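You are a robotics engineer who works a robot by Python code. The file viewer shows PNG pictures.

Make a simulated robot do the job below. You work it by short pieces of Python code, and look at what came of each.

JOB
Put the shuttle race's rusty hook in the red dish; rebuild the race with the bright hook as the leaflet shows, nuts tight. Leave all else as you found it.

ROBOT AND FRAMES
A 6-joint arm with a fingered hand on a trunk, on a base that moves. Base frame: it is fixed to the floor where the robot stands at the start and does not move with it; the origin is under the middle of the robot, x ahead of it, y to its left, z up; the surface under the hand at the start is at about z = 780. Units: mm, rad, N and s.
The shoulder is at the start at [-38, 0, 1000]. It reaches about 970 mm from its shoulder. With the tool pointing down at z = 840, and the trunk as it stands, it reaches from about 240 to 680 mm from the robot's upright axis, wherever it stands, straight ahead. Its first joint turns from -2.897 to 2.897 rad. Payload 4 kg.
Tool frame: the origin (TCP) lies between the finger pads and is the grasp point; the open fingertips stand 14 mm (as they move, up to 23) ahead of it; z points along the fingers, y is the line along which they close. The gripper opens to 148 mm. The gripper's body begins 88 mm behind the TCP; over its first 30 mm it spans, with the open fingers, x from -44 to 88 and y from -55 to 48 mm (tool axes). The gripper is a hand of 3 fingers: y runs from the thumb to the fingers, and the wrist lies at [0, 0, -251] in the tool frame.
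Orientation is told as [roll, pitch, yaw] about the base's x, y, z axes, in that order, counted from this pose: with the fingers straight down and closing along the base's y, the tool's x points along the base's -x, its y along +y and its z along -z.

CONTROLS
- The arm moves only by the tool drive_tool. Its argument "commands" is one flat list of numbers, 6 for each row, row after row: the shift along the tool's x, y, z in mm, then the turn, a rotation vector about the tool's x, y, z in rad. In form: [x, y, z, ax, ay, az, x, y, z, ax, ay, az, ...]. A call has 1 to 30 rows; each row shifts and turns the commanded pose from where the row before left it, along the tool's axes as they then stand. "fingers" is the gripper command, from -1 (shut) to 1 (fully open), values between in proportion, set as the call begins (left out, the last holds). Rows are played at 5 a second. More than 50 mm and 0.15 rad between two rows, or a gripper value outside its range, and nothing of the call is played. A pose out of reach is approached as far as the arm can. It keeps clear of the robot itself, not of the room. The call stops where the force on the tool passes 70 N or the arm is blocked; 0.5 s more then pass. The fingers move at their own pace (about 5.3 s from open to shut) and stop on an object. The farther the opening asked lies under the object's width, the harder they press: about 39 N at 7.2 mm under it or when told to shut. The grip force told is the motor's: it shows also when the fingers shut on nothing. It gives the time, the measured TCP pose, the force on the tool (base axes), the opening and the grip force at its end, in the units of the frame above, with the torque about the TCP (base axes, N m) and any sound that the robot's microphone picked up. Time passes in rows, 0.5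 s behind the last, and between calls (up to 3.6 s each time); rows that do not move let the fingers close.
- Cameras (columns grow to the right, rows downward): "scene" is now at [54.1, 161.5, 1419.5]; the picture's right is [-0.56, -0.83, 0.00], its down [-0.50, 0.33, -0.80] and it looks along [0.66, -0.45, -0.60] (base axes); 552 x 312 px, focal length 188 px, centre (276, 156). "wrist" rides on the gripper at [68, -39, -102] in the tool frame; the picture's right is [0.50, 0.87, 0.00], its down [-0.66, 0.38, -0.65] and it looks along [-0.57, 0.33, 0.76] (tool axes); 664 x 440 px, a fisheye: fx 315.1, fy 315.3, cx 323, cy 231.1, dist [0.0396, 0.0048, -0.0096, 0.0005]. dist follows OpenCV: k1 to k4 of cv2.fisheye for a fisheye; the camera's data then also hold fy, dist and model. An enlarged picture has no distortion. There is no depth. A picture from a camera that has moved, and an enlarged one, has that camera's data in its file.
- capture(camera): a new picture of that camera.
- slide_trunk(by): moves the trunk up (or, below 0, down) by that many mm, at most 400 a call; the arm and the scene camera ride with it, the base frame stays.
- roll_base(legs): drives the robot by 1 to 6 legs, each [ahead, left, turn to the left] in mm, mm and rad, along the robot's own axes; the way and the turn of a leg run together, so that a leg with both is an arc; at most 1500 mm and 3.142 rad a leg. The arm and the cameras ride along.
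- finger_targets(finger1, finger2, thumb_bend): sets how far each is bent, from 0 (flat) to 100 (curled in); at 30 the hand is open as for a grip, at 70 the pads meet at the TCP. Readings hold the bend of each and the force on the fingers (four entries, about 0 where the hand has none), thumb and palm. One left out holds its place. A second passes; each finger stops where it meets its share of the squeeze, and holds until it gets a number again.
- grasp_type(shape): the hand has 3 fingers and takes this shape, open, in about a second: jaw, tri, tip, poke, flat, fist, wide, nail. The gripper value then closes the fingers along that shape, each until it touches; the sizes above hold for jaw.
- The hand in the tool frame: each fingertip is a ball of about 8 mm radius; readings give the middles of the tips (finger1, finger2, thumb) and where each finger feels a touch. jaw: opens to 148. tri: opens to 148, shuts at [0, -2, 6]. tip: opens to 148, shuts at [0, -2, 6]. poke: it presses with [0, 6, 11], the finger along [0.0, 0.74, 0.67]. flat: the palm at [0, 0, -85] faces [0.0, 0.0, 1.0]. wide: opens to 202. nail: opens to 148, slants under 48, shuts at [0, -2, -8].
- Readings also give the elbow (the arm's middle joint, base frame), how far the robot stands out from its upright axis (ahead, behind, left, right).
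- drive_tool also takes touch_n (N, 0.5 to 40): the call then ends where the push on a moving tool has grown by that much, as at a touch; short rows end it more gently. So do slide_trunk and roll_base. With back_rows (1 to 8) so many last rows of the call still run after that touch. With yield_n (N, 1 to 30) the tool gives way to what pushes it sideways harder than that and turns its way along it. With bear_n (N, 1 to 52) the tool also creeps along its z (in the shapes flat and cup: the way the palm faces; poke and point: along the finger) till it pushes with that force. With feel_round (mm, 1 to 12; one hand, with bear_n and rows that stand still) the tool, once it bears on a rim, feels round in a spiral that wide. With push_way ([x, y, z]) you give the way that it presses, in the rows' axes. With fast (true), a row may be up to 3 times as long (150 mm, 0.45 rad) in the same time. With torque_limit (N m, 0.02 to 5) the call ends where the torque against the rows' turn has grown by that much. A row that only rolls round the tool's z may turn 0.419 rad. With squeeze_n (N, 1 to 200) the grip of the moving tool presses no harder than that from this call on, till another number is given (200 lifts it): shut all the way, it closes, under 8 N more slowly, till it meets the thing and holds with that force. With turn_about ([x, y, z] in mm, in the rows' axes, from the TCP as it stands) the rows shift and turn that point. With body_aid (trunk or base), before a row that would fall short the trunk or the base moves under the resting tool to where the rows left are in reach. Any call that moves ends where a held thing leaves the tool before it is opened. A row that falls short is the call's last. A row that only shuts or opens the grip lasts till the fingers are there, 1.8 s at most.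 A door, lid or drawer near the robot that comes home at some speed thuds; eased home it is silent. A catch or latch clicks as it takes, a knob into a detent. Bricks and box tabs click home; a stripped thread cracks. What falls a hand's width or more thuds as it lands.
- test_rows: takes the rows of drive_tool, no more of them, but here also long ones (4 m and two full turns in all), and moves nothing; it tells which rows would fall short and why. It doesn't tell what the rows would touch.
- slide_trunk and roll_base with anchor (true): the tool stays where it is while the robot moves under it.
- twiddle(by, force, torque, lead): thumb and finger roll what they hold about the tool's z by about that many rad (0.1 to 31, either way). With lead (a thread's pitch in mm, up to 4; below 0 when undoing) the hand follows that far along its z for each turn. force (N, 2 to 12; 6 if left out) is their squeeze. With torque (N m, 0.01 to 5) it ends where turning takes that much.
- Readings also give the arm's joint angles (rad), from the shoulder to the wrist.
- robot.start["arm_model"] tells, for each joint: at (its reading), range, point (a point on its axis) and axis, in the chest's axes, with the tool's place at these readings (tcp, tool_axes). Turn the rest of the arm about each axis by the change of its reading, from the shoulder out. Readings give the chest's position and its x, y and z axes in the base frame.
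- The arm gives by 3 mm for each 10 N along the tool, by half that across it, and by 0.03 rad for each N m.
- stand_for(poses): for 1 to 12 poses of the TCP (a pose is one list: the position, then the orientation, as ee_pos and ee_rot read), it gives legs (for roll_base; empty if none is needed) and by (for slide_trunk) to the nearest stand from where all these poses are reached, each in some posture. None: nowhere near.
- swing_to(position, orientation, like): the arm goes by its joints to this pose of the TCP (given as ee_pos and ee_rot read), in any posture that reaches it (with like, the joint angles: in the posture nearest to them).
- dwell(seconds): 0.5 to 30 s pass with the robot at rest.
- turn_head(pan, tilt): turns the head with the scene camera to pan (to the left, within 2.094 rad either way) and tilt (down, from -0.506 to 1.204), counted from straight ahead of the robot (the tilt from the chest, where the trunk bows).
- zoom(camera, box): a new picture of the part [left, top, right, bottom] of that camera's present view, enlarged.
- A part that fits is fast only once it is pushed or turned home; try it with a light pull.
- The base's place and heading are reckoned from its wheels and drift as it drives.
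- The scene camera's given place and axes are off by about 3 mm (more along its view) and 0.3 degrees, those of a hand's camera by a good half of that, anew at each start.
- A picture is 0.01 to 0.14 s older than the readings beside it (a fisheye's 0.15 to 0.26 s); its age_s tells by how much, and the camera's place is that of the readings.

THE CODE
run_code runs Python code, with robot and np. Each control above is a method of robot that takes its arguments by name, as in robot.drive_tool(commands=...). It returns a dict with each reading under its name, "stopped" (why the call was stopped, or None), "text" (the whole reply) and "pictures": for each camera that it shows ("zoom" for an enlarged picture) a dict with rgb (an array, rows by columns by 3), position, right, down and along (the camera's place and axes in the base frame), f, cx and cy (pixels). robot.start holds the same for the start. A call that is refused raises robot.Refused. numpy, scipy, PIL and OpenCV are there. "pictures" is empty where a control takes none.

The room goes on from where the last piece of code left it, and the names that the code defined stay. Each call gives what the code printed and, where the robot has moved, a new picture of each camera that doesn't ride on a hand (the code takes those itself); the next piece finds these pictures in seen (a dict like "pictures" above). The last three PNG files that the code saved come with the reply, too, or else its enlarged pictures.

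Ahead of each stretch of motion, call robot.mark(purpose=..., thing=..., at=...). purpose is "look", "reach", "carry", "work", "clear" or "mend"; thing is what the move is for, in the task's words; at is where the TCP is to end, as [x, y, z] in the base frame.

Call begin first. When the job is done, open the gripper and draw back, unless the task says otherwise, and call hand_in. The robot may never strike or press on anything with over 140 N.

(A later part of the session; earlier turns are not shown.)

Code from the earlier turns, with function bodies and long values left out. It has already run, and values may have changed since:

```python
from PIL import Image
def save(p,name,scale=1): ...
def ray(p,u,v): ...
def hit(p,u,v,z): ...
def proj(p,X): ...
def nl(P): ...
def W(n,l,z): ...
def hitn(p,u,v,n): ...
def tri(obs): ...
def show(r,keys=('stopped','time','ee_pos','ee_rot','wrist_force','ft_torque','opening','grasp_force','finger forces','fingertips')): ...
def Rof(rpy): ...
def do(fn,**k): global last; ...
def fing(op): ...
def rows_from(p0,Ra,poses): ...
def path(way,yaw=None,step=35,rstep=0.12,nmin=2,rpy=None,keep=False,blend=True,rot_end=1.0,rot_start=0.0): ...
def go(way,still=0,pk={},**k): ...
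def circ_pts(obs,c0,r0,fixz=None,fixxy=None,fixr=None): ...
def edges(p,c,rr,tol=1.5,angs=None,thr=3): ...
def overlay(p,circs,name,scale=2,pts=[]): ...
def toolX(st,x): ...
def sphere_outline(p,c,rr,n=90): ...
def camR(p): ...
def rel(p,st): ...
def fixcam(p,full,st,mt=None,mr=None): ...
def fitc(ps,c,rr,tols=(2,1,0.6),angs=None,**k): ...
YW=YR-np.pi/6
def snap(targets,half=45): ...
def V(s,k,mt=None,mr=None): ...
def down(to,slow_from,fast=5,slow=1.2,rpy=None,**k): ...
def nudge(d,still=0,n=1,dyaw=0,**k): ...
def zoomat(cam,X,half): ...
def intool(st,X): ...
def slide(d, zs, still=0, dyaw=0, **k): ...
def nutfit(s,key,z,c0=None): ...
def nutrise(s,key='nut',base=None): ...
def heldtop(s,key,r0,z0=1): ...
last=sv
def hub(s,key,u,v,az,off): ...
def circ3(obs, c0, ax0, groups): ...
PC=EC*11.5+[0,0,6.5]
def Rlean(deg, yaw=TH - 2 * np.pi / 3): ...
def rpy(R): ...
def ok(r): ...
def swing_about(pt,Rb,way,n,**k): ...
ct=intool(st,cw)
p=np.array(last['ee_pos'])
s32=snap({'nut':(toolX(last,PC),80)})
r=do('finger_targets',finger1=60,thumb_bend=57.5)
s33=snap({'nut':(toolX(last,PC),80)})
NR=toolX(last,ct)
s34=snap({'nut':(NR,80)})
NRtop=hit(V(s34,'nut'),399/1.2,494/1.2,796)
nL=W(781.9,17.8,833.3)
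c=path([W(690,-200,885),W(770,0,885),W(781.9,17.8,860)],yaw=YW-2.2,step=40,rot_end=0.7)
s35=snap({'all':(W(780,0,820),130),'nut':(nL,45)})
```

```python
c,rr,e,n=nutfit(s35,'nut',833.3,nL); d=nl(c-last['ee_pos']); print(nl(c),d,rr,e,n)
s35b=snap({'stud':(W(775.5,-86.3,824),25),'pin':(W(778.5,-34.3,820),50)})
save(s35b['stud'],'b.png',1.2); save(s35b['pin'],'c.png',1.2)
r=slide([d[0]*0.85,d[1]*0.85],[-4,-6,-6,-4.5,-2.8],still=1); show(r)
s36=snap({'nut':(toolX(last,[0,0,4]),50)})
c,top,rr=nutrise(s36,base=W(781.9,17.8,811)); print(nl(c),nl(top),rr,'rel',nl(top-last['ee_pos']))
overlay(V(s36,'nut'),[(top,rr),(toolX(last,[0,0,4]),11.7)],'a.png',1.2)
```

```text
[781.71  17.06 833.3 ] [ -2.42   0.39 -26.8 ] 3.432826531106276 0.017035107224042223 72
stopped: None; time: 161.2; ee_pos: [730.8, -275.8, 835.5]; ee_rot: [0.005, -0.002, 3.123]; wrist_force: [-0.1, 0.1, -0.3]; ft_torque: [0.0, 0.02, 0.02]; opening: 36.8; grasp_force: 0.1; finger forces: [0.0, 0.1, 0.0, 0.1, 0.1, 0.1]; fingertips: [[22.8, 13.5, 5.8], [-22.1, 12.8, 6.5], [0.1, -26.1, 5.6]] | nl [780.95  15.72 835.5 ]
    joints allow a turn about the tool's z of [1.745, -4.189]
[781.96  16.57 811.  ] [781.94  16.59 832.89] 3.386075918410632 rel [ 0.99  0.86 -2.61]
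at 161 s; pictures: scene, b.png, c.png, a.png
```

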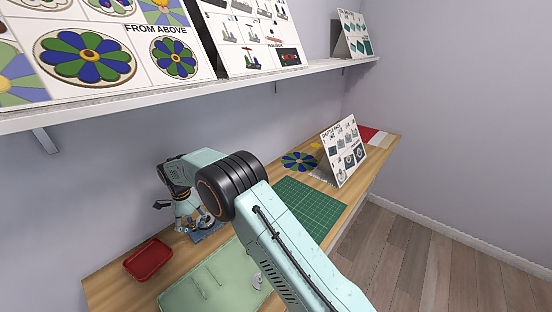

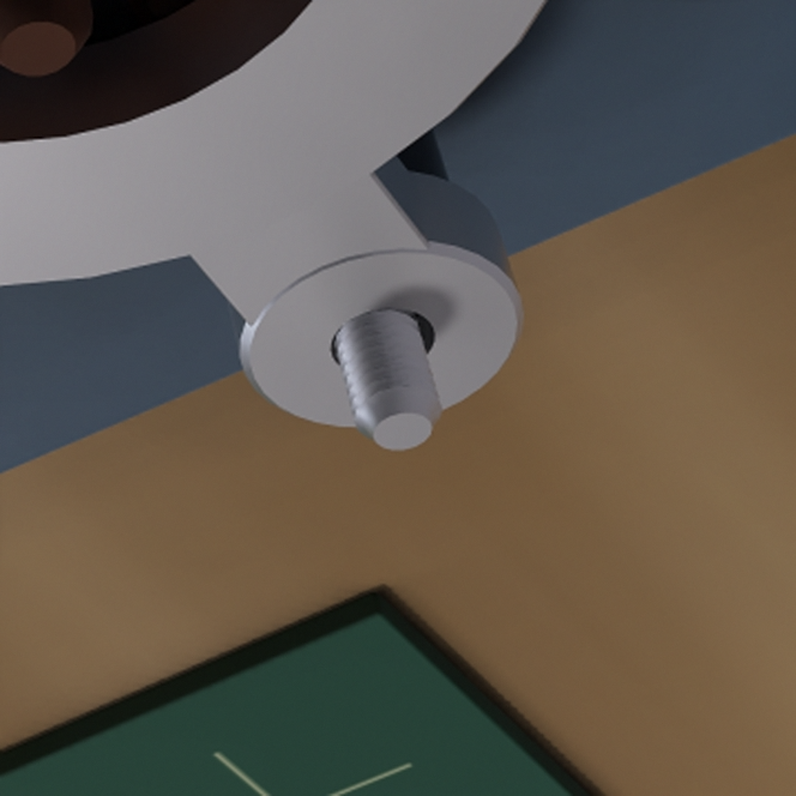

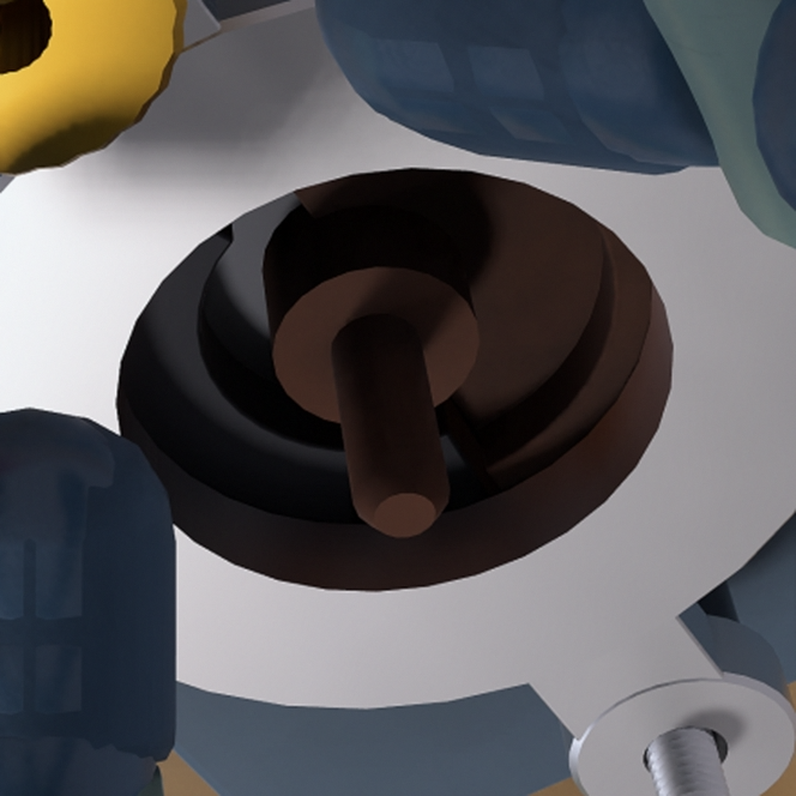

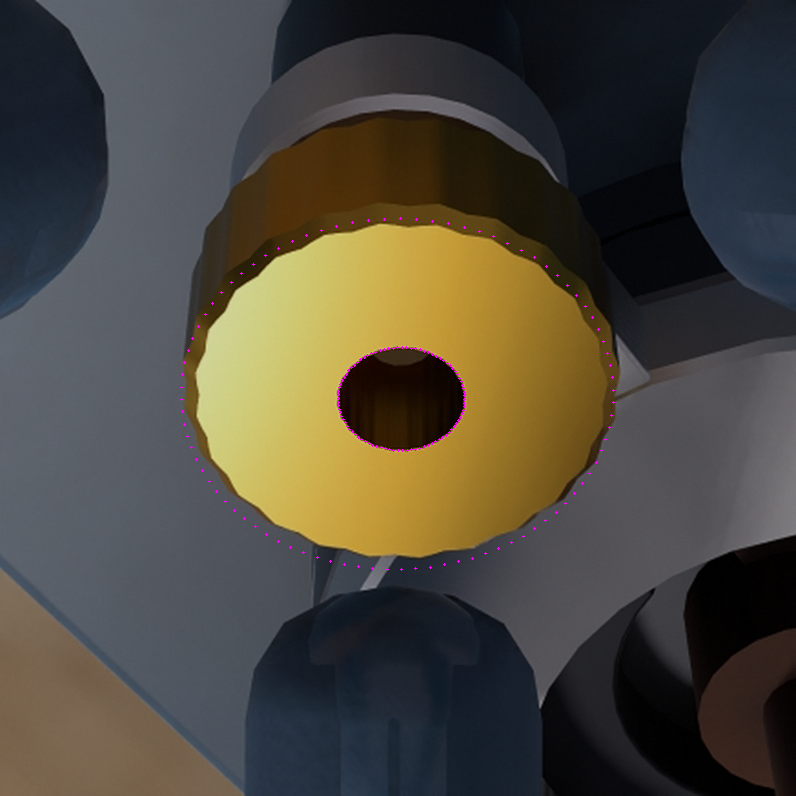

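```python
robot.mark(purpose='work',thing='left nut',at=(nL+[0,0,6]).tolist())
r=nudge([0.7,0.6,0.5],still=2,fingers=-1,squeeze_n=8); show(r)
def turn(a,dz=0,step=0.4,still=0,**k):
    n=int(np.ceil(abs(a)/step))
    if dz==0: c=[0,0,0,0,0,a/n]*n
    else:
        h=n//2; c=[0,0,0,0,0,(a-np.sign(a)*0.14)/n]*h+[0,0,-dz,0,0,np.sign(a)*0.14]+[0,0,0,0,0,(a-np.sign(a)*0.14)/n]*(n-h)
    return do('drive_tool',commands=[float(x) for x in c]+[0.]*6*still,**k)
def lookn(base,name=None):
    s=snap({'nut':(toolX(last,[0,0,4]),50)})
    try:
        c,top,rr=nutrise(s,base=base); print('  axis',nl(c),'top',nl(top),round(rr,2),'rel',nl(top-last['ee_pos']),'held',heldtop(s,'nut',3.43,2)[0])
    except Exception as ex: print('fit failed',ex)
    if name: save(s['nut'],name,1)
    return s
bL=W(781.9,17.5,811); bR=W(775.3,-86.2,811)
sa=lookn(bL)
r=turn(-0.25,step=0.09); show(r); sb=lookn(bL)
Image.fromarray(np.hstack([sa['nut']['rgb'],sb['nut']['rgb']])).save('a.png')
```

```text
stopped: None; time: 162.3; ee_pos: [731.9, -274.8, 836.5]; ee_rot: [0.005, -0.004, 3.123]; wrist_force: [-0.9, 0.9, 0.1]; ft_torque: [0.0, 0.0, 0.0]; opening: 17.4; grasp_force: 7.4; finger forces: [1.2, 1.6, 0.0, 0.0, 1.7, 0.1]; fingertips: [[16.8, 8.5, 5.3], [-16.0, 8.9, 7.1], [-0.8, -17.2, 6.3]] | nl [781.6   17.06 836.5 ]
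    mean force [-0.38, -0.21, 0.13]
    touch [[7.9, 6.4, 5.6], [-9.8, 5.5, 7.2], [-1.0, -10.3, 6.9]]
    joints allow a turn about the tool's z of [1.745, -4.189]
  axis [782.07  17.27 811.  ] top [782.07  17.27 833.46] 3.44 rel [ 0.47  0.21 -3.04] held [0.11 0.19 3.69]
stopped: None; time: 163.3; ee_pos: [732.2, -275.1, 836.3]; ee_rot: [0.001, -0.006, -2.916]; wrist_force: [0.2, -2.4, 0.3]; ft_torque: [-0.07, 0.02, -0.04]; opening: 18.9; grasp_force: 7.5; finger forces: [7.1, 9.2, 0.0, 0.0, 5.1, 0.1]; fingertips: [[14.2, 8.7, 6.3], [-14.9, 8.4, 5.8], [0.0, -15.9, 5.7]] | nl [781.99  16.89 836.3 ]
    touch [[8.8, 6.0, 6.9], [-11.2, 6.1, 7.0], [-0.8, -11.4, 4.7]]
    joints allow a turn about the tool's z of [1.92, -3.84]
  axis [781.89  16.27 811.  ] top [781.86  16.28 833.59] 3.44 rel [-0.13 -0.61 -2.71] held [0.07 0.12 1.9 ]
at 163 s; pictures: scene, a.png
```

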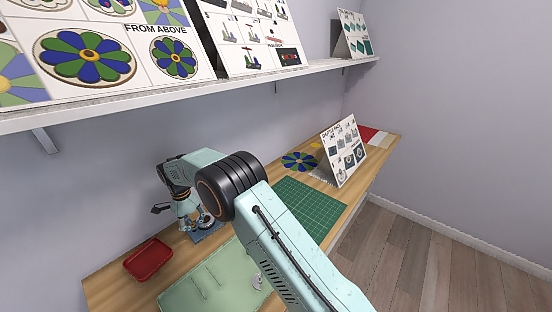

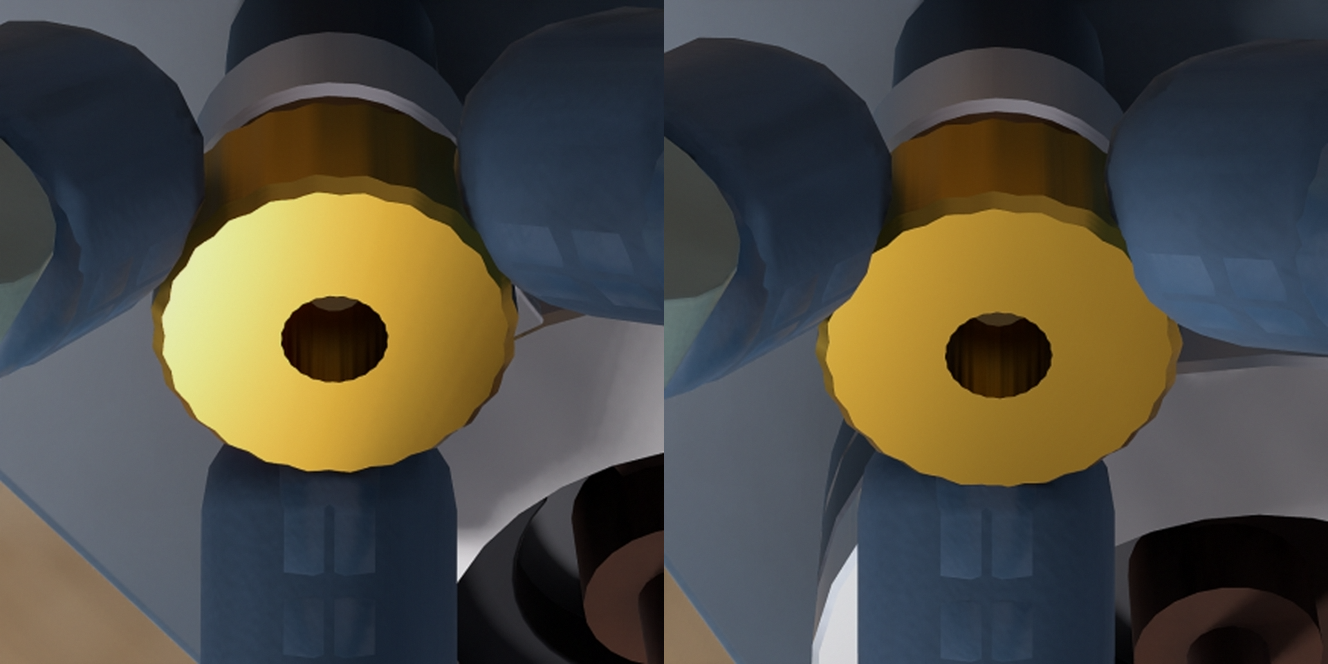

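```python
ok(turn(-3.55,dz=0.6)); sa=lookn(bL)
def regrip(back,d=(0,0,0),op=33,sq=8):
    ok(do('drive_tool',commands=[0.]*6,fingers=fing(op)))
    ok(turn(back))
    return ok(nudge(list(d),still=3,fingers=-1,squeeze_n=sq))
save(sa['nut'],'a.png')
```

```text
stopped: None; time: 165.9; ee_pos: [732.2, -274.6, 836.7]; ee_rot: [-0.001, 0.003, 0.643]; wrist_force: [-0.3, -1.8, 0.0]; ft_torque: [-0.02, 0.0, 0.03]; opening: 19.5; grasp_force: 8.1; finger forces: [7.4, 6.9, 0.0, 0.0, 6.7, 0.1]; fingertips: [[14.8, 7.1, 5.7], [-14.0, 7.5, 6.3], [-0.1, -16.7, 4.5]] | nl [781.81  17.36 836.7 ]
    touch [[10.0, 4.6, 6.3], [-8.5, 5.5, 5.6], [-1.3, -11.9, 5.4]]
    joints allow a turn about the tool's z of [5.585, -0.349]
  axis [780.81  17.3  811.  ] top [781.54  17.29 832.88] 3.1 rel [-0.26 -0.06 -3.82] held [-0.2  -0.35  4.22]
at 166 s; pictures: scene, a.png
```

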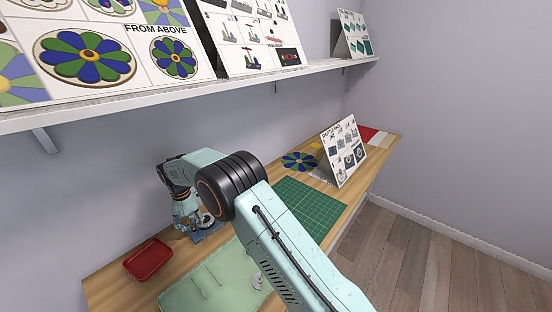

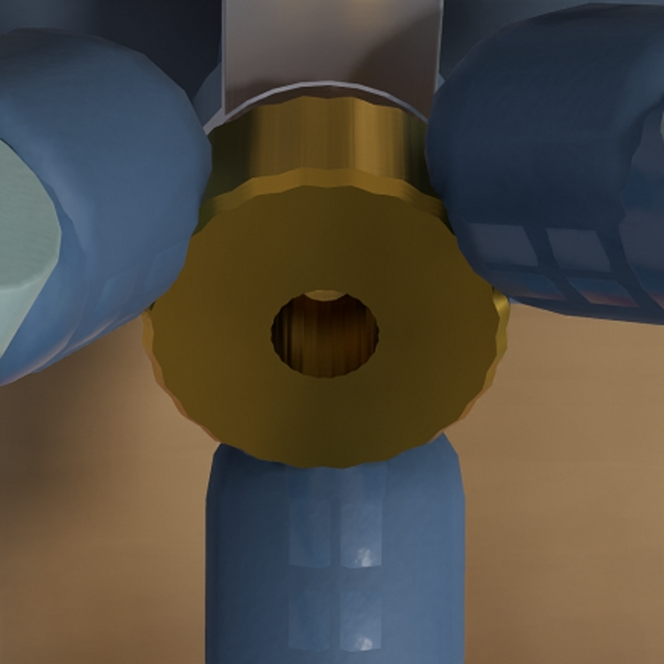

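```python
ims=[]
for i in range(3):
    regrip(3.8); sa=lookn(bL)
    ok(turn(-3.8,dz=0.6)); sb=lookn(bL); ims.append(np.vstack([sa['nut']['rgb'],sb['nut']['rgb']]))
Image.fromarray(np.hstack(ims)).resize((1494,996)).save('a.png')
```

```text
stopped: None; time: 166.8; ee_pos: [731.6, -274.2, 835.8]; ee_rot: [-0.001, 0.003, 0.638]; wrist_force: [-0.3, -0.8, -0.7]; ft_torque: [-0.04, 0.0, 0.02]; opening: 32.6; grasp_force: 0.0; finger forces: [0.1, 0.0, 0.0, 0.0, 0.0, 0.0]; fingertips: [[21.8, 11.0, 6.6], [-20.9, 11.9, 5.8], [-0.1, -25.1, 5.7]] | nl [781.1   17.51 835.8 ]
    mean force [-0.51, -0.79, 0.0]
    joints allow a turn about the tool's z of [5.585, -0.349]
stopped: None; time: 169.3; ee_pos: [733.4, -273.9, 836.1]; ee_rot: [0.0, -0.008, 3.119]; wrist_force: [0.4, -0.5, 0.4]; ft_torque: [0.0, -0.01, -0.01]; opening: 32.5; grasp_force: 0.1; finger forces: [0.0, 0.1, 0.1, 0.0, 0.0, 0.1]; fingertips: [[22.7, 12.4, 6.6], [-20.9, 11.9, 5.8], [-0.1, -25.1, 5.7]] | nl [782.66  18.45 836.1 ]
    joints allow a turn about the tool's z of [1.745, -4.189]
stopped: None; time: 170.8; ee_pos: [733.4, -273.6, 836.0]; ee_rot: [0.002, -0.003, 3.123]; wrist_force: [-0.1, -0.6, -1.0]; ft_torque: [0.01, -0.03, 0.01]; opening: 16.8; grasp_force: 5.9; finger forces: [5.3, 5.4, 0.0, 0.0, 4.9, 0.0]; fingertips: [[13.2, 8.1, 6.5], [-16.2, 8.5, 6.0], [0.2, -15.5, 6.3]] | nl [782.55  18.73 836.  ]
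    mean force [-0.24, 0.05, 0.21]
    touch [[9.3, 6.1, 6.0], [-10.8, 8.7, 6.2], [0.3, -8.5, 6.3]]
    joints allow a turn about the tool's z of [1.745, -4.189]
  axis [782.33  17.05 811.  ] top [782.29  17.08 834.07] 3.42 rel [-0.26 -1.65 -1.93] held [0.42 0.7  0.01]
stopped: None; time: 173.5; ee_pos: [732.7, -276.9, 837.1]; ee_rot: [0.004, 0.008, 0.641]; wrist_force: [-0.7, -4.6, -0.1]; ft_torque: [-0.04, -0.01, 0.01]; opening: 17.0; grasp_force: 8.0; finger forces: [7.7, 6.5, 0.0, 0.0, 7.4, 0.0]; fingertips: [[15.4, 8.5, 5.5], [-14.5, 7.9, 4.9], [0.2, -15.5, 6.3]] | nl [783.13  15.41 837.1 ]
    touch [[10.5, 6.2, 5.6], [-9.8, 6.9, 5.1], [0.1, -10.2, 5.8]]
    joints allow a turn about the tool's z of [5.585, -0.349]
  axis [781.51  16.93 811.  ] top [782.49  16.93 833.83] 3.47 rel [-0.63  1.52 -3.27] held [0.31 0.52 1.22]
stopped: None; time: 174.4; ee_pos: [732.6, -274.2, 836.9]; ee_rot: [0.005, 0.008, 0.635]; wrist_force: [-0.6, -0.9, -0.2]; ft_torque: [0.05, 0.03, 0.01]; opening: 34.6; grasp_force: 0.0; finger forces: [0.1, 0.0, 0.0, 0.1, 0.0, 0.0]; fingertips: [[22.3, 12.2, 5.8], [-20.9, 12.0, 6.1], [1.0, -24.5, 6.2]] | nl [782.03  17.88 836.9 ]
    mean force [-0.5, -1.69, -0.42]
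    joints allow a turn about the tool's z of [5.585, -0.349]
stopped: None; time: 176.9; ee_pos: [732.8, -274.5, 836.6]; ee_rot: [0.0, -0.008, 3.114]; wrist_force: [-0.2, 0.3, -0.5]; ft_torque: [-0.02, -0.05, 0.03]; opening: 33.5; grasp_force: 0.0; finger forces: [0.0, 0.0, 0.0, 0.0, 0.0, 0.0]; fingertips: [[21.1, 11.6, 5.8], [-20.9, 12.0, 6.1], [1.0, -24.5, 6.2]] | nl [782.33  17.67 836.6 ]
    joints allow a turn about the tool's z of [1.745, -4.189]
stopped: None; time: 178.6; ee_pos: [733.3, -273.8, 836.1]; ee_rot: [0.003, -0.006, 3.118]; wrist_force: [-1.1, 0.1, -0.5]; ft_torque: [0.0, 0.03, -0.01]; opening: 18.4; grasp_force: 5.4; finger forces: [4.7, 5.5, 0.0, 0.1, 5.2, 0.0]; fingertips: [[14.6, 9.1, 5.3], [-16.1, 8.4, 6.0], [0.2, -15.8, 6.3]] | nl [782.53  18.51 836.1 ]
    mean force [-0.05, 0.35, 0.21]
    touch [[8.5, 7.3, 5.3], [-9.9, 6.9, 6.1], [0.1, -9.6, 5.4]]
    joints allow a turn about the tool's z of [1.745, -4.189]
  axis [782.81  17.84 811.  ] top [782.78  17.87 834.52] 3.41 rel [ 0.25 -0.64 -1.58] held [0.31 0.51 1.13]
stopped: None; time: 181.2; ee_pos: [731.9, -275.5, 838.8]; ee_rot: [-0.001, 0.004, 0.639]; wrist_force: [0.8, -3.0, -1.4]; ft_torque: [-0.03, -0.01, 0.01]; opening: 17.9; grasp_force: 8.2; finger forces: [6.9, 6.7, 0.0, 0.0, 7.7, 0.0]; fingertips: [[15.4, 8.0, 5.5], [-14.7, 7.9, 5.6], [0.2, -15.8, 6.3]] | nl [781.86  16.41 838.8 ]
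    touch [[10.8, 6.1, 4.8], [-9.0, 7.2, 6.6], [0.0, -10.1, 5.8]]
    joints allow a turn about the tool's z of [5.585, -0.349]
  axis [781.34  16.67 811.  ] top [781.33  16.67 836.26] 3.45 rel [-0.54  0.26 -2.54] held [0.28 0.46 2.19]
stopped: None; time: 182.2; ee_pos: [732.0, -274.1, 836.5]; ee_rot: [0.002, 0.003, 0.636]; wrist_force: [-1.1, -0.4, 0.5]; ft_torque: [-0.02, 0.0, -0.02]; opening: 32.8; grasp_force: 0.0; finger forces: [0.0, 0.1, 0.0, 0.1, 0.0, 0.0]; fingertips: [[20.7, 12.0, 6.0], [-21.6, 12.2, 6.0], [-0.3, -24.7, 5.8]] | nl [781.43  17.75 836.5 ]
    mean force [0.22, -1.11, 0.19]
    joints allow a turn about the tool's z of [5.585, -0.349]
stopped: None; time: 184.7; ee_pos: [732.0, -275.2, 836.4]; ee_rot: [0.0, -0.003, 3.117]; wrist_force: [1.1, 0.2, 0.5]; ft_torque: [0.01, 0.01, -0.03]; opening: 32.8; grasp_force: 0.2; finger forces: [0.0, 0.1, 0.0, 0.0, 0.0, 0.0]; fingertips: [[20.7, 12.0, 6.0], [-22.4, 11.7, 6.4], [-0.3, -24.7, 5.8]] | nl [781.84  16.73 836.4 ]
    joints allow a turn about the tool's z of [1.745, -4.189]
stopped: None; time: 186.4; ee_pos: [731.9, -275.1, 836.0]; ee_rot: [-0.002, -0.002, 3.121]; wrist_force: [0.1, 1.9, 0.6]; ft_torque: [0.06, -0.01, 0.02]; opening: 16.9; grasp_force: 8.2; finger forces: [6.8, 7.0, 0.1, 0.0, 7.0, 0.0]; fingertips: [[14.5, 8.4, 5.8], [-16.2, 9.1, 5.9], [0.2, -15.7, 6.0]] | nl [781.71  16.78 836.  ]
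    mean force [-0.05, 0.45, 0.14]
    touch [[8.9, 7.6, 5.3], [-9.7, 6.4, 5.5], [-0.5, -9.8, 6.2]]
    joints allow a turn about the tool's z of [1.745, -4.189]
  axis [782.05  16.1  811.  ] top [782.05  16.1  834.92] 3.4 rel [ 0.34 -0.69 -1.08] held [0.36 0.59 0.65]
stopped: None; time: 189.2; ee_pos: [731.1, -276.1, 838.1]; ee_rot: [0.002, 0.006, 0.64]; wrist_force: [-0.5, -2.7, 0.7]; ft_torque: [-0.03, 0.03, -0.05]; opening: 16.1; grasp_force: 7.8; finger forces: [7.6, 6.4, 0.0, 0.0, 7.7, 0.0]; fingertips: [[14.3, 7.2, 6.2], [-14.7, 8.1, 6.1], [0.6, -16.6, 6.3]] | nl [781.34  15.56 838.1 ]
    touch [[9.3, 6.0, 5.7], [-10.7, 6.5, 6.3], [0.6, -9.8, 6.1]]
    joints allow a turn about the tool's z of [5.585, -0.349]
fit failed 'NoneType' object is not subscriptable
at 189 s; pictures: scene, a.png
```

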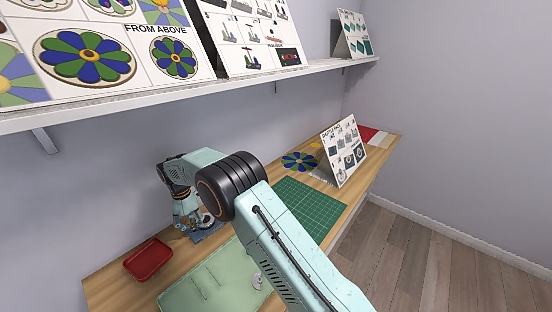

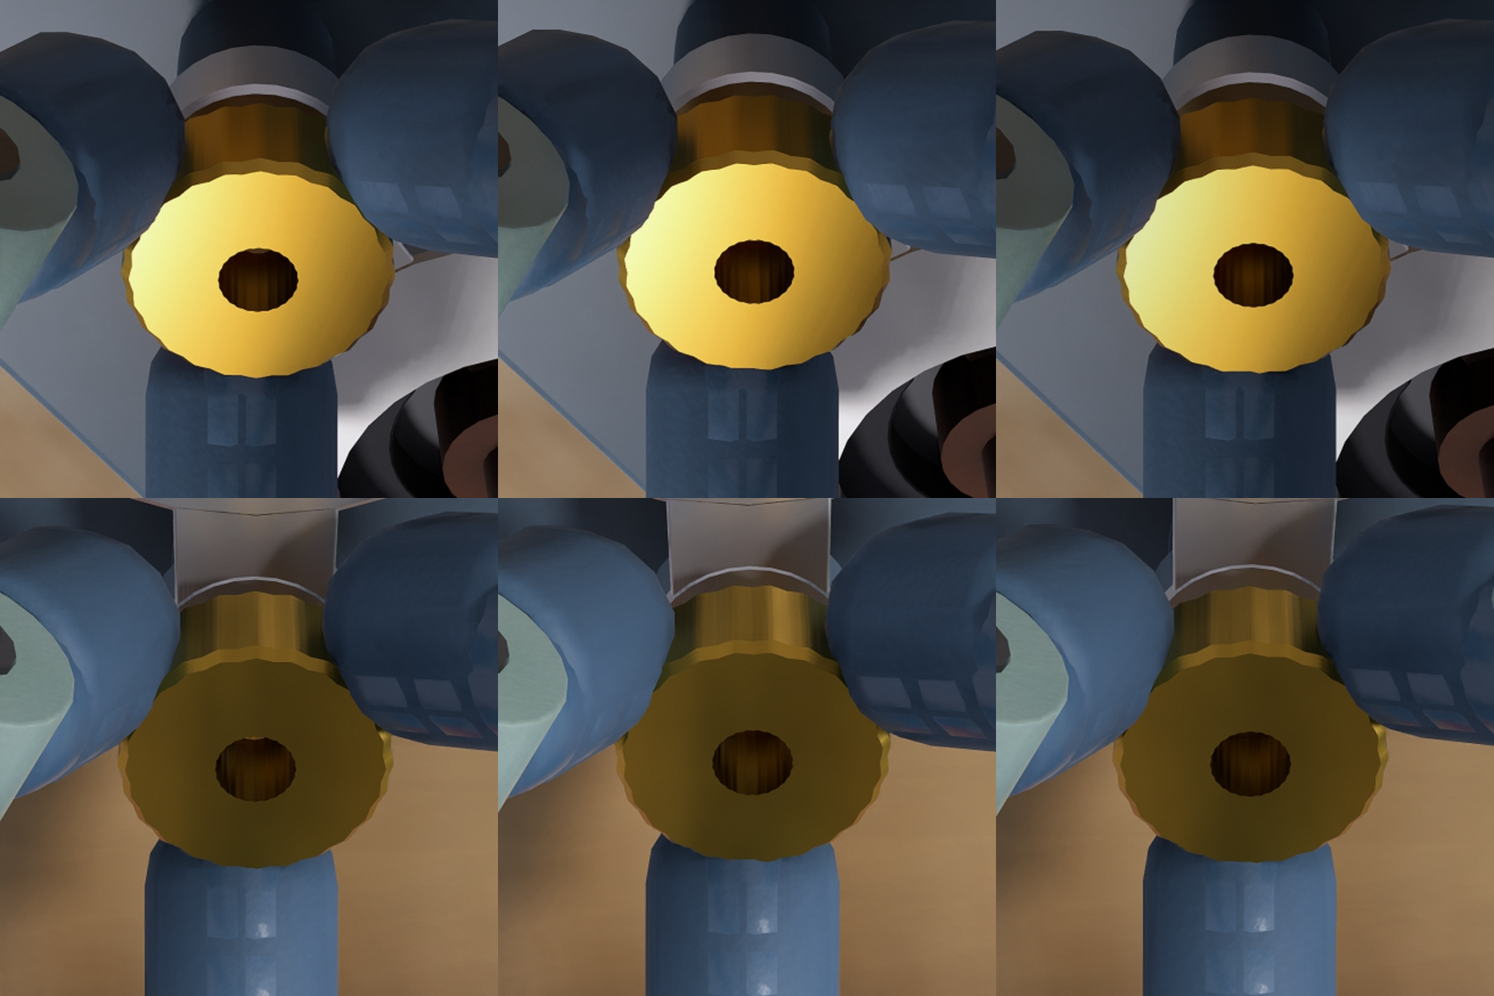

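```python
regrip(3.8,d=(0,-0.6,1.6)); sa=lookn(bL)
ok(turn(-3.8,dz=0.6)); sb=lookn(bL)
r=slide([0,0],[0.7,0.7,0.6],still=2); show(r); sc=lookn(bL)
Image.fromarray(np.hstack([sa['nut']['rgb'],sb['nut']['rgb'],sc['nut']['rgb']])).save('a.png'); save(zoomat('scene',nL,20),'b.png',2)
```

```text
stopped: None; time: 190.2; ee_pos: [732.3, -273.7, 838.1]; ee_rot: [0.005, 0.006, 0.636]; wrist_force: [0.4, -0.5, 0.3]; ft_torque: [-0.01, -0.03, 0.0]; opening: 32.0; grasp_force: 0.0; finger forces: [0.0, 0.0, 0.0, 0.0, 0.0, 0.0]; fingertips: [[22.0, 11.7, 6.0], [-21.0, 12.4, 6.2], [-0.5, -25.1, 6.6]] | nl [781.56  18.23 838.1 ]
    mean force [0.09, -0.89, -0.05]
    joints allow a turn about the tool's z of [5.585, -0.349]
stopped: None; time: 192.6; ee_pos: [732.1, -273.5, 838.1]; ee_rot: [-0.001, -0.009, 3.12]; wrist_force: [0.1, 0.2, -0.5]; ft_torque: [0.02, 0.0, 0.02]; opening: 31.9; grasp_force: 0.1; finger forces: [0.1, 0.0, 0.0, 0.1, 0.1, 0.0]; fingertips: [[20.9, 11.7, 6.2], [-21.0, 12.4, 6.2], [-0.5, -25.1, 6.6]] | nl [781.3   18.34 838.1 ]
    joints allow a turn about the tool's z of [1.745, -4.189]
stopped: None; time: 193.9; ee_pos: [733.3, -274.2, 838.4]; ee_rot: [-0.002, -0.008, 3.125]; wrist_force: [0.4, 1.3, -0.4]; ft_torque: [0.03, 0.03, 0.0]; opening: 16.8; grasp_force: 5.6; finger forces: [5.3, 5.5, 0.0, 0.1, 6.6, 0.0]; fingertips: [[13.9, 7.8, 5.2], [-16.0, 8.1, 6.8], [0.3, -16.2, 6.1]] | nl [782.68  18.14 838.4 ]
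    mean force [0.34, 1.04, 0.29]
    touch [[8.8, 6.0, 6.1], [-9.7, 6.7, 5.7], [0.5, -9.9, 6.5]]
    joints allow a turn about the tool's z of [1.745, -4.189]
  axis [782.52  18.17 811.  ] top [782.5   18.19 835.5 ] 3.39 rel [-0.18  0.05 -2.9 ] held [-0.08 -0.13  2.82]
stopped: None; time: 196.5; ee_pos: [731.8, -275.0, 840.3]; ee_rot: [0.001, 0.001, 0.642]; wrist_force: [-1.4, -2.3, 0.5]; ft_torque: [-0.01, 0.01, 0.01]; opening: 16.8; grasp_force: 8.3; finger forces: [8.3, 6.4, 0.0, 0.0, 8.2, 0.1]; fingertips: [[15.3, 7.3, 6.1], [-15.0, 9.4, 4.7], [0.3, -16.2, 6.1]] | nl [781.58  16.84 840.3 ]
    touch [[9.4, 6.8, 5.8], [-9.9, 6.9, 4.8], [-0.9, -10.4, 5.7]]
    joints allow a turn about the tool's z of [5.585, -0.349]
  axis [782.2   18.16 811.  ] top [781.43  18.17 835.42] 3.48 rel [-0.15  1.33 -4.88] held [0.08 0.14 3.06]
stopped: None; time: 197.7; ee_pos: [731.0, -276.5, 841.7]; ee_rot: [0.001, -0.001, 0.641]; wrist_force: [0.6, -2.7, -0.8]; ft_torque: [-0.05, 0.01, -0.01]; opening: 16.7; grasp_force: 7.8; finger forces: [7.8, 6.8, 0.1, 0.0, 8.5, 0.0]; fingertips: [[15.3, 7.3, 6.1], [-15.0, 9.4, 4.7], [0.3, -16.2, 6.1]] | nl [781.4   15.15 841.7 ]
    mean force [0.52, -2.73, 0.06]
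    touch [[8.9, 6.0, 5.5], [-10.4, 7.6, 5.2], [0.3, -10.6, 6.3]]
    joints allow a turn about the tool's z of [5.585, -0.349]
  axis [781.96  19.47 811.  ] top [781.34  19.48 832.89] 3.59 rel [-0.06  4.33 -8.81] held [0.06 0.11 2.94]
at 198 s; pictures: scene, a.png, b.png
```

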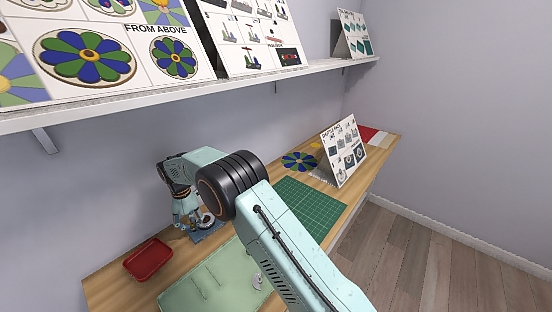

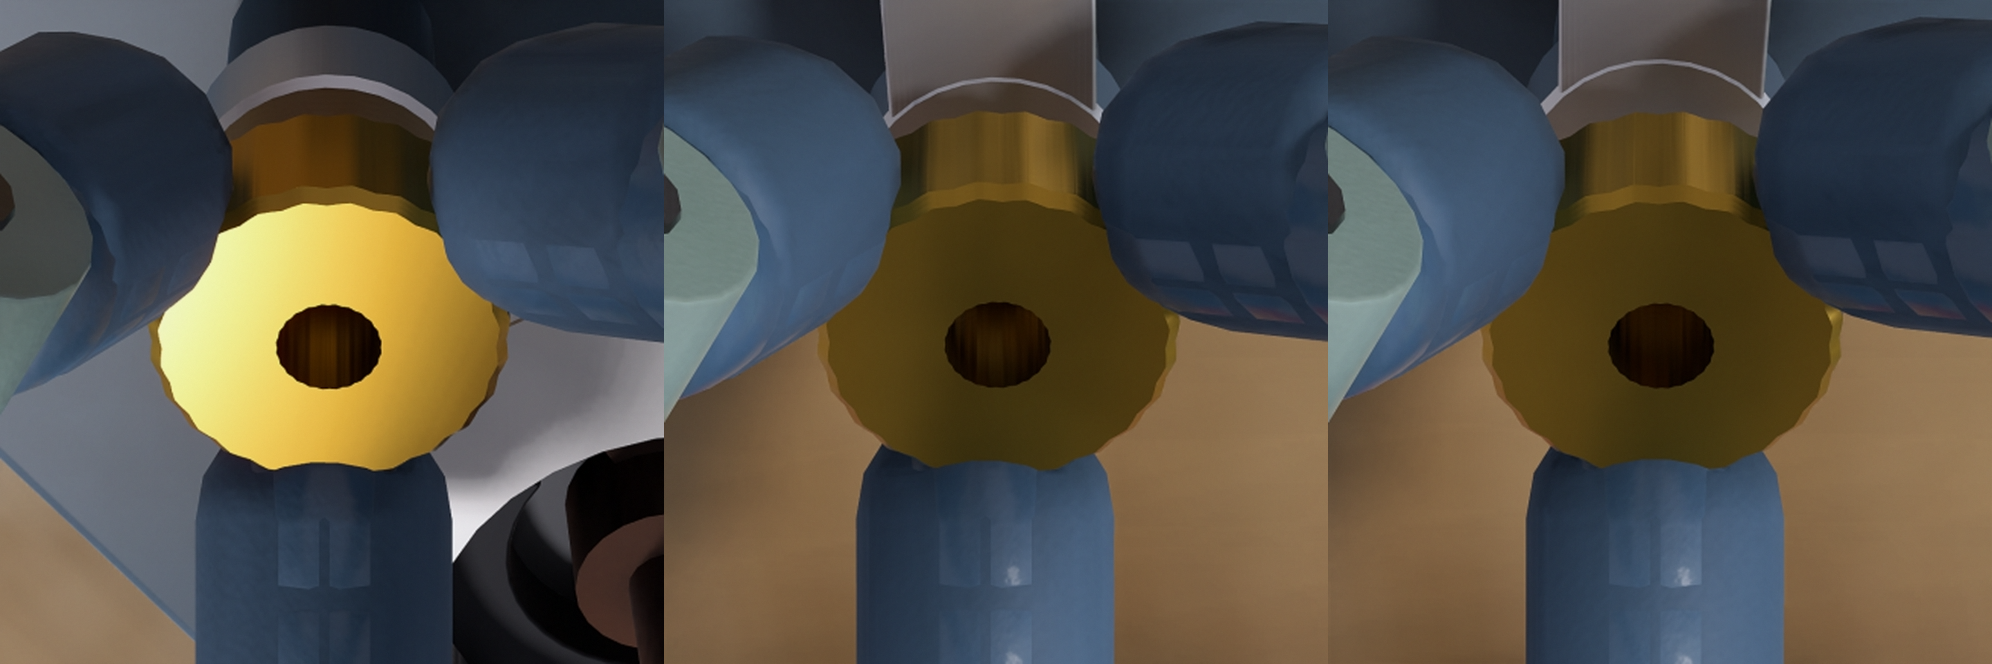

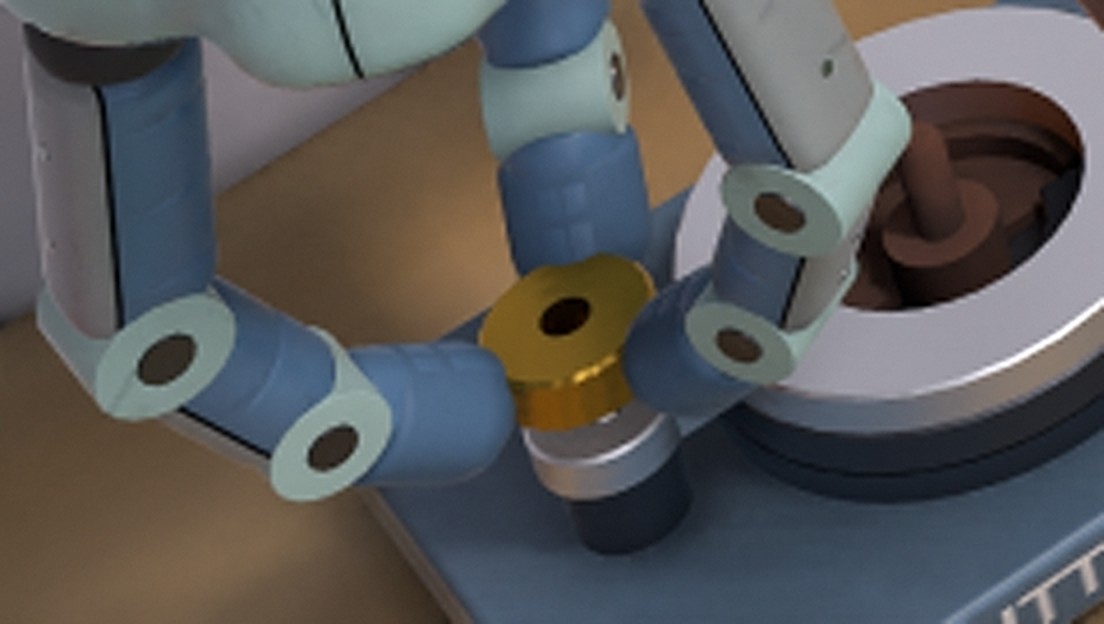

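```python
NL=W(600,-20,801)
robot.mark(purpose='carry',thing='left nut',at=NL.tolist())
ok(slide([0.4,-0.8],[1,1.5,2,2.5,3,3],squeeze_n=5,still=1)); 
sc=snap({'nut':(toolX(last,[0,0,4]),50)}); print(heldtop(sc,'nut',3.43,3))
save(sc['nut'],'a.png'); save(zoomat('scene',nL+[0,0,10],20),'b.png',2)
```

```text
stopped: None; time: 199.6; ee_pos: [733.5, -275.4, 854.3]; ee_rot: [0.002, 0.001, 0.636]; wrist_force: [0.6, -0.4, -0.6]; ft_torque: [0.03, -0.02, 0.0]; opening: 16.3; grasp_force: 3.1; finger forces: [3.4, 3.6, 0.1, 0.0, 3.6, 0.0]; fingertips: [[15.3, 7.3, 6.1], [-16.2, 8.7, 5.9], [0.3, -16.2, 6.1]] | nl [783.31  17.1  854.3 ]
    touch [[8.3, 7.7, 6.4], [-10.5, 7.4, 6.0], [0.2, -10.6, 6.3]]
    joints allow a turn about the tool's z of [5.585, -0.349]
(array([0.32, 0.54, 2.54]), np.float64(3.36142175534312), np.float64(0.022542807843166646), 66)
at 200 s; pictures: scene, a.png, b.png
```

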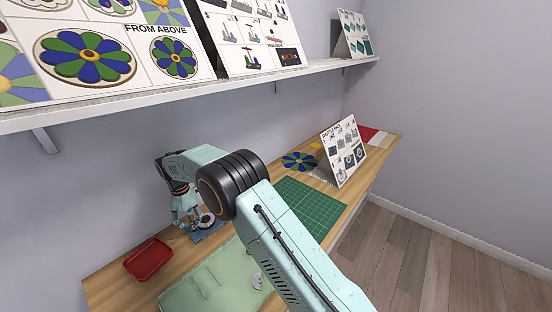

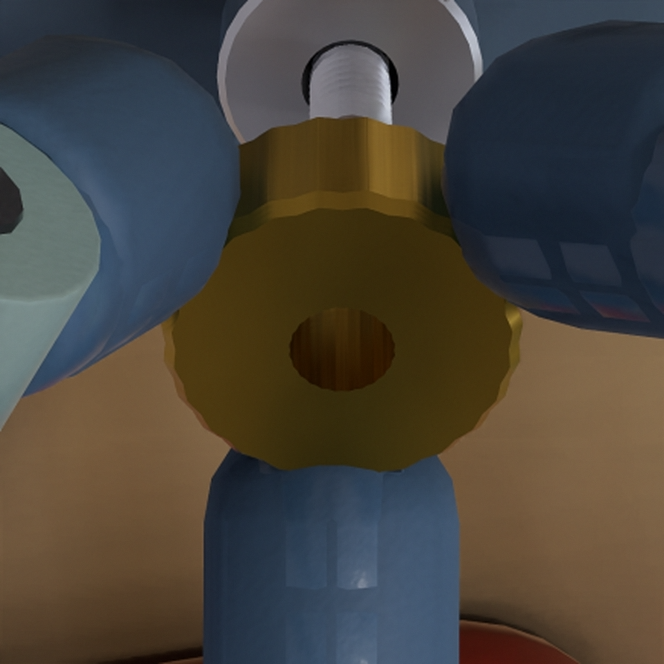

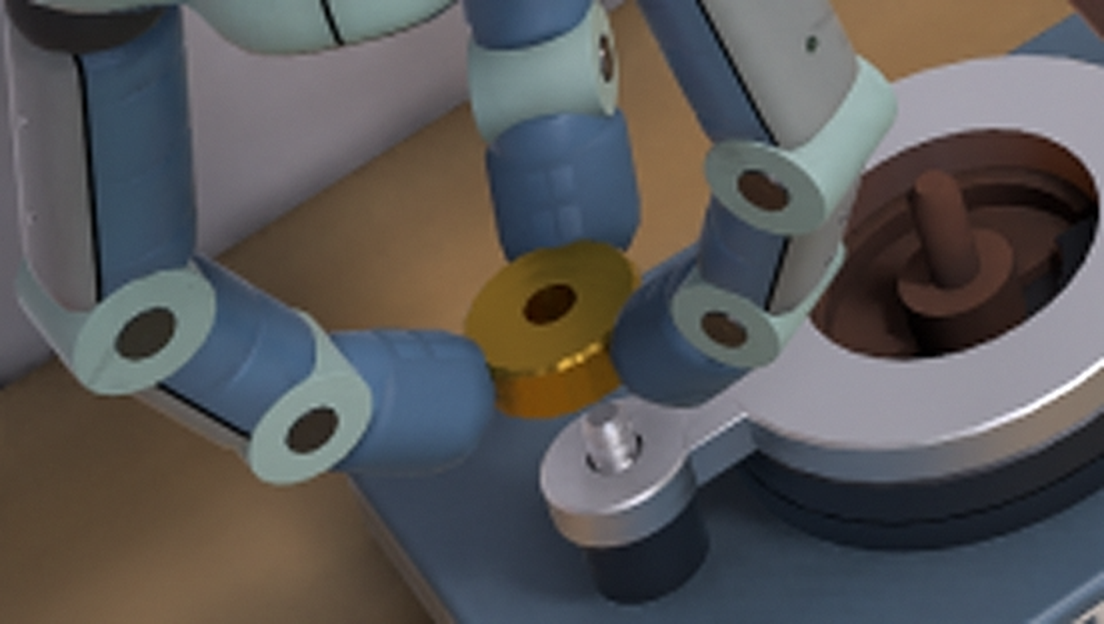

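```python
ok(go([W(730,8,856),W(610,-18,835),W(600,-20,815)],yaw=YW,step=22,rstep=0.12))
sc=snap({'nut':(toolX(last,[0,0,4]),50),'ribs':(W(588,82,790),110)}); s40=sc; print(heldtop(sc,'nut',3.43,3))
r=down(np.r_[last['ee_pos'][:2],797],805,fast=4,slow=0.9,touch_n=1.2); show(r)
sc=snap({'nut':(toolX(last,[0,0,4]),60)}); print(heldtop(sc,'nut',3.43,3))
save(sc['nut'],'a.png'); save(zoomat('scene',NL,20),'b.png',2); save(s40['ribs'],'c.png',1.5)
```

```text
stopped: None; time: 203.3; ee_pos: [548.0, -242.6, 817.0]; ee_rot: [-0.003, 0.0, -0.96]; wrist_force: [-0.1, 0.7, -0.8]; ft_torque: [0.01, 0.01, 0.0]; opening: 17.4; grasp_force: 4.1; finger forces: [4.6, 4.9, 0.0, 0.1, 4.5, 0.0]; fingertips: [[13.8, 8.2, 5.7], [-16.3, 9.0, 5.1], [0.3, -16.2, 6.1]] | nl [598.92 -21.43 817.  ]
    touch [[9.7, 7.6, 5.7], [-10.7, 6.9, 4.8], [0.2, -10.1, 5.4]]
    joints allow a turn about the tool's z of [4.014, -1.745]
(array([0.02, 0.03, 2.22]), np.float64(3.398706012517844), np.float64(0.02008521376792194), 69)
stopped: stopped in row 10: the force on the tool changed by as much as was asked; the commanded pose now lies on the row's line, as far along as the tool got; time: 205.8; ee_pos: [547.8, -243.0, 800.1]; ee_rot: [-0.004, 0.0, -0.954]; wrist_force: [-0.6, -0.1, 0.3]; ft_torque: [-0.04, -0.01, 0.02]; opening: 17.5; grasp_force: 4.0; finger forces: [4.7, 4.5, 0.0, 0.0, 4.3, 0.0]; fingertips: [[15.0, 7.9, 5.7], [-16.3, 9.0, 5.1], [0.3, -16.2, 6.1]] | nl [598.88 -21.88 800.1 ]
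    touch [[9.1, 6.0, 6.2], [-9.4, 7.3, 4.8], [0.1, -9.7, 5.3]]
    joints allow a turn about the tool's z of [4.014, -1.745]
    stopped in row 10 the force on the tool changed by as much as was asked; the commanded pose now lies on the row's line, as far along as the tool got
(array([0.08, 0.14, 2.22]), np.float64(3.391436471535396), np.float64(0.01737116992926624), 72)
at 206 s; pictures: scene, a.png, b.png, c.png
```

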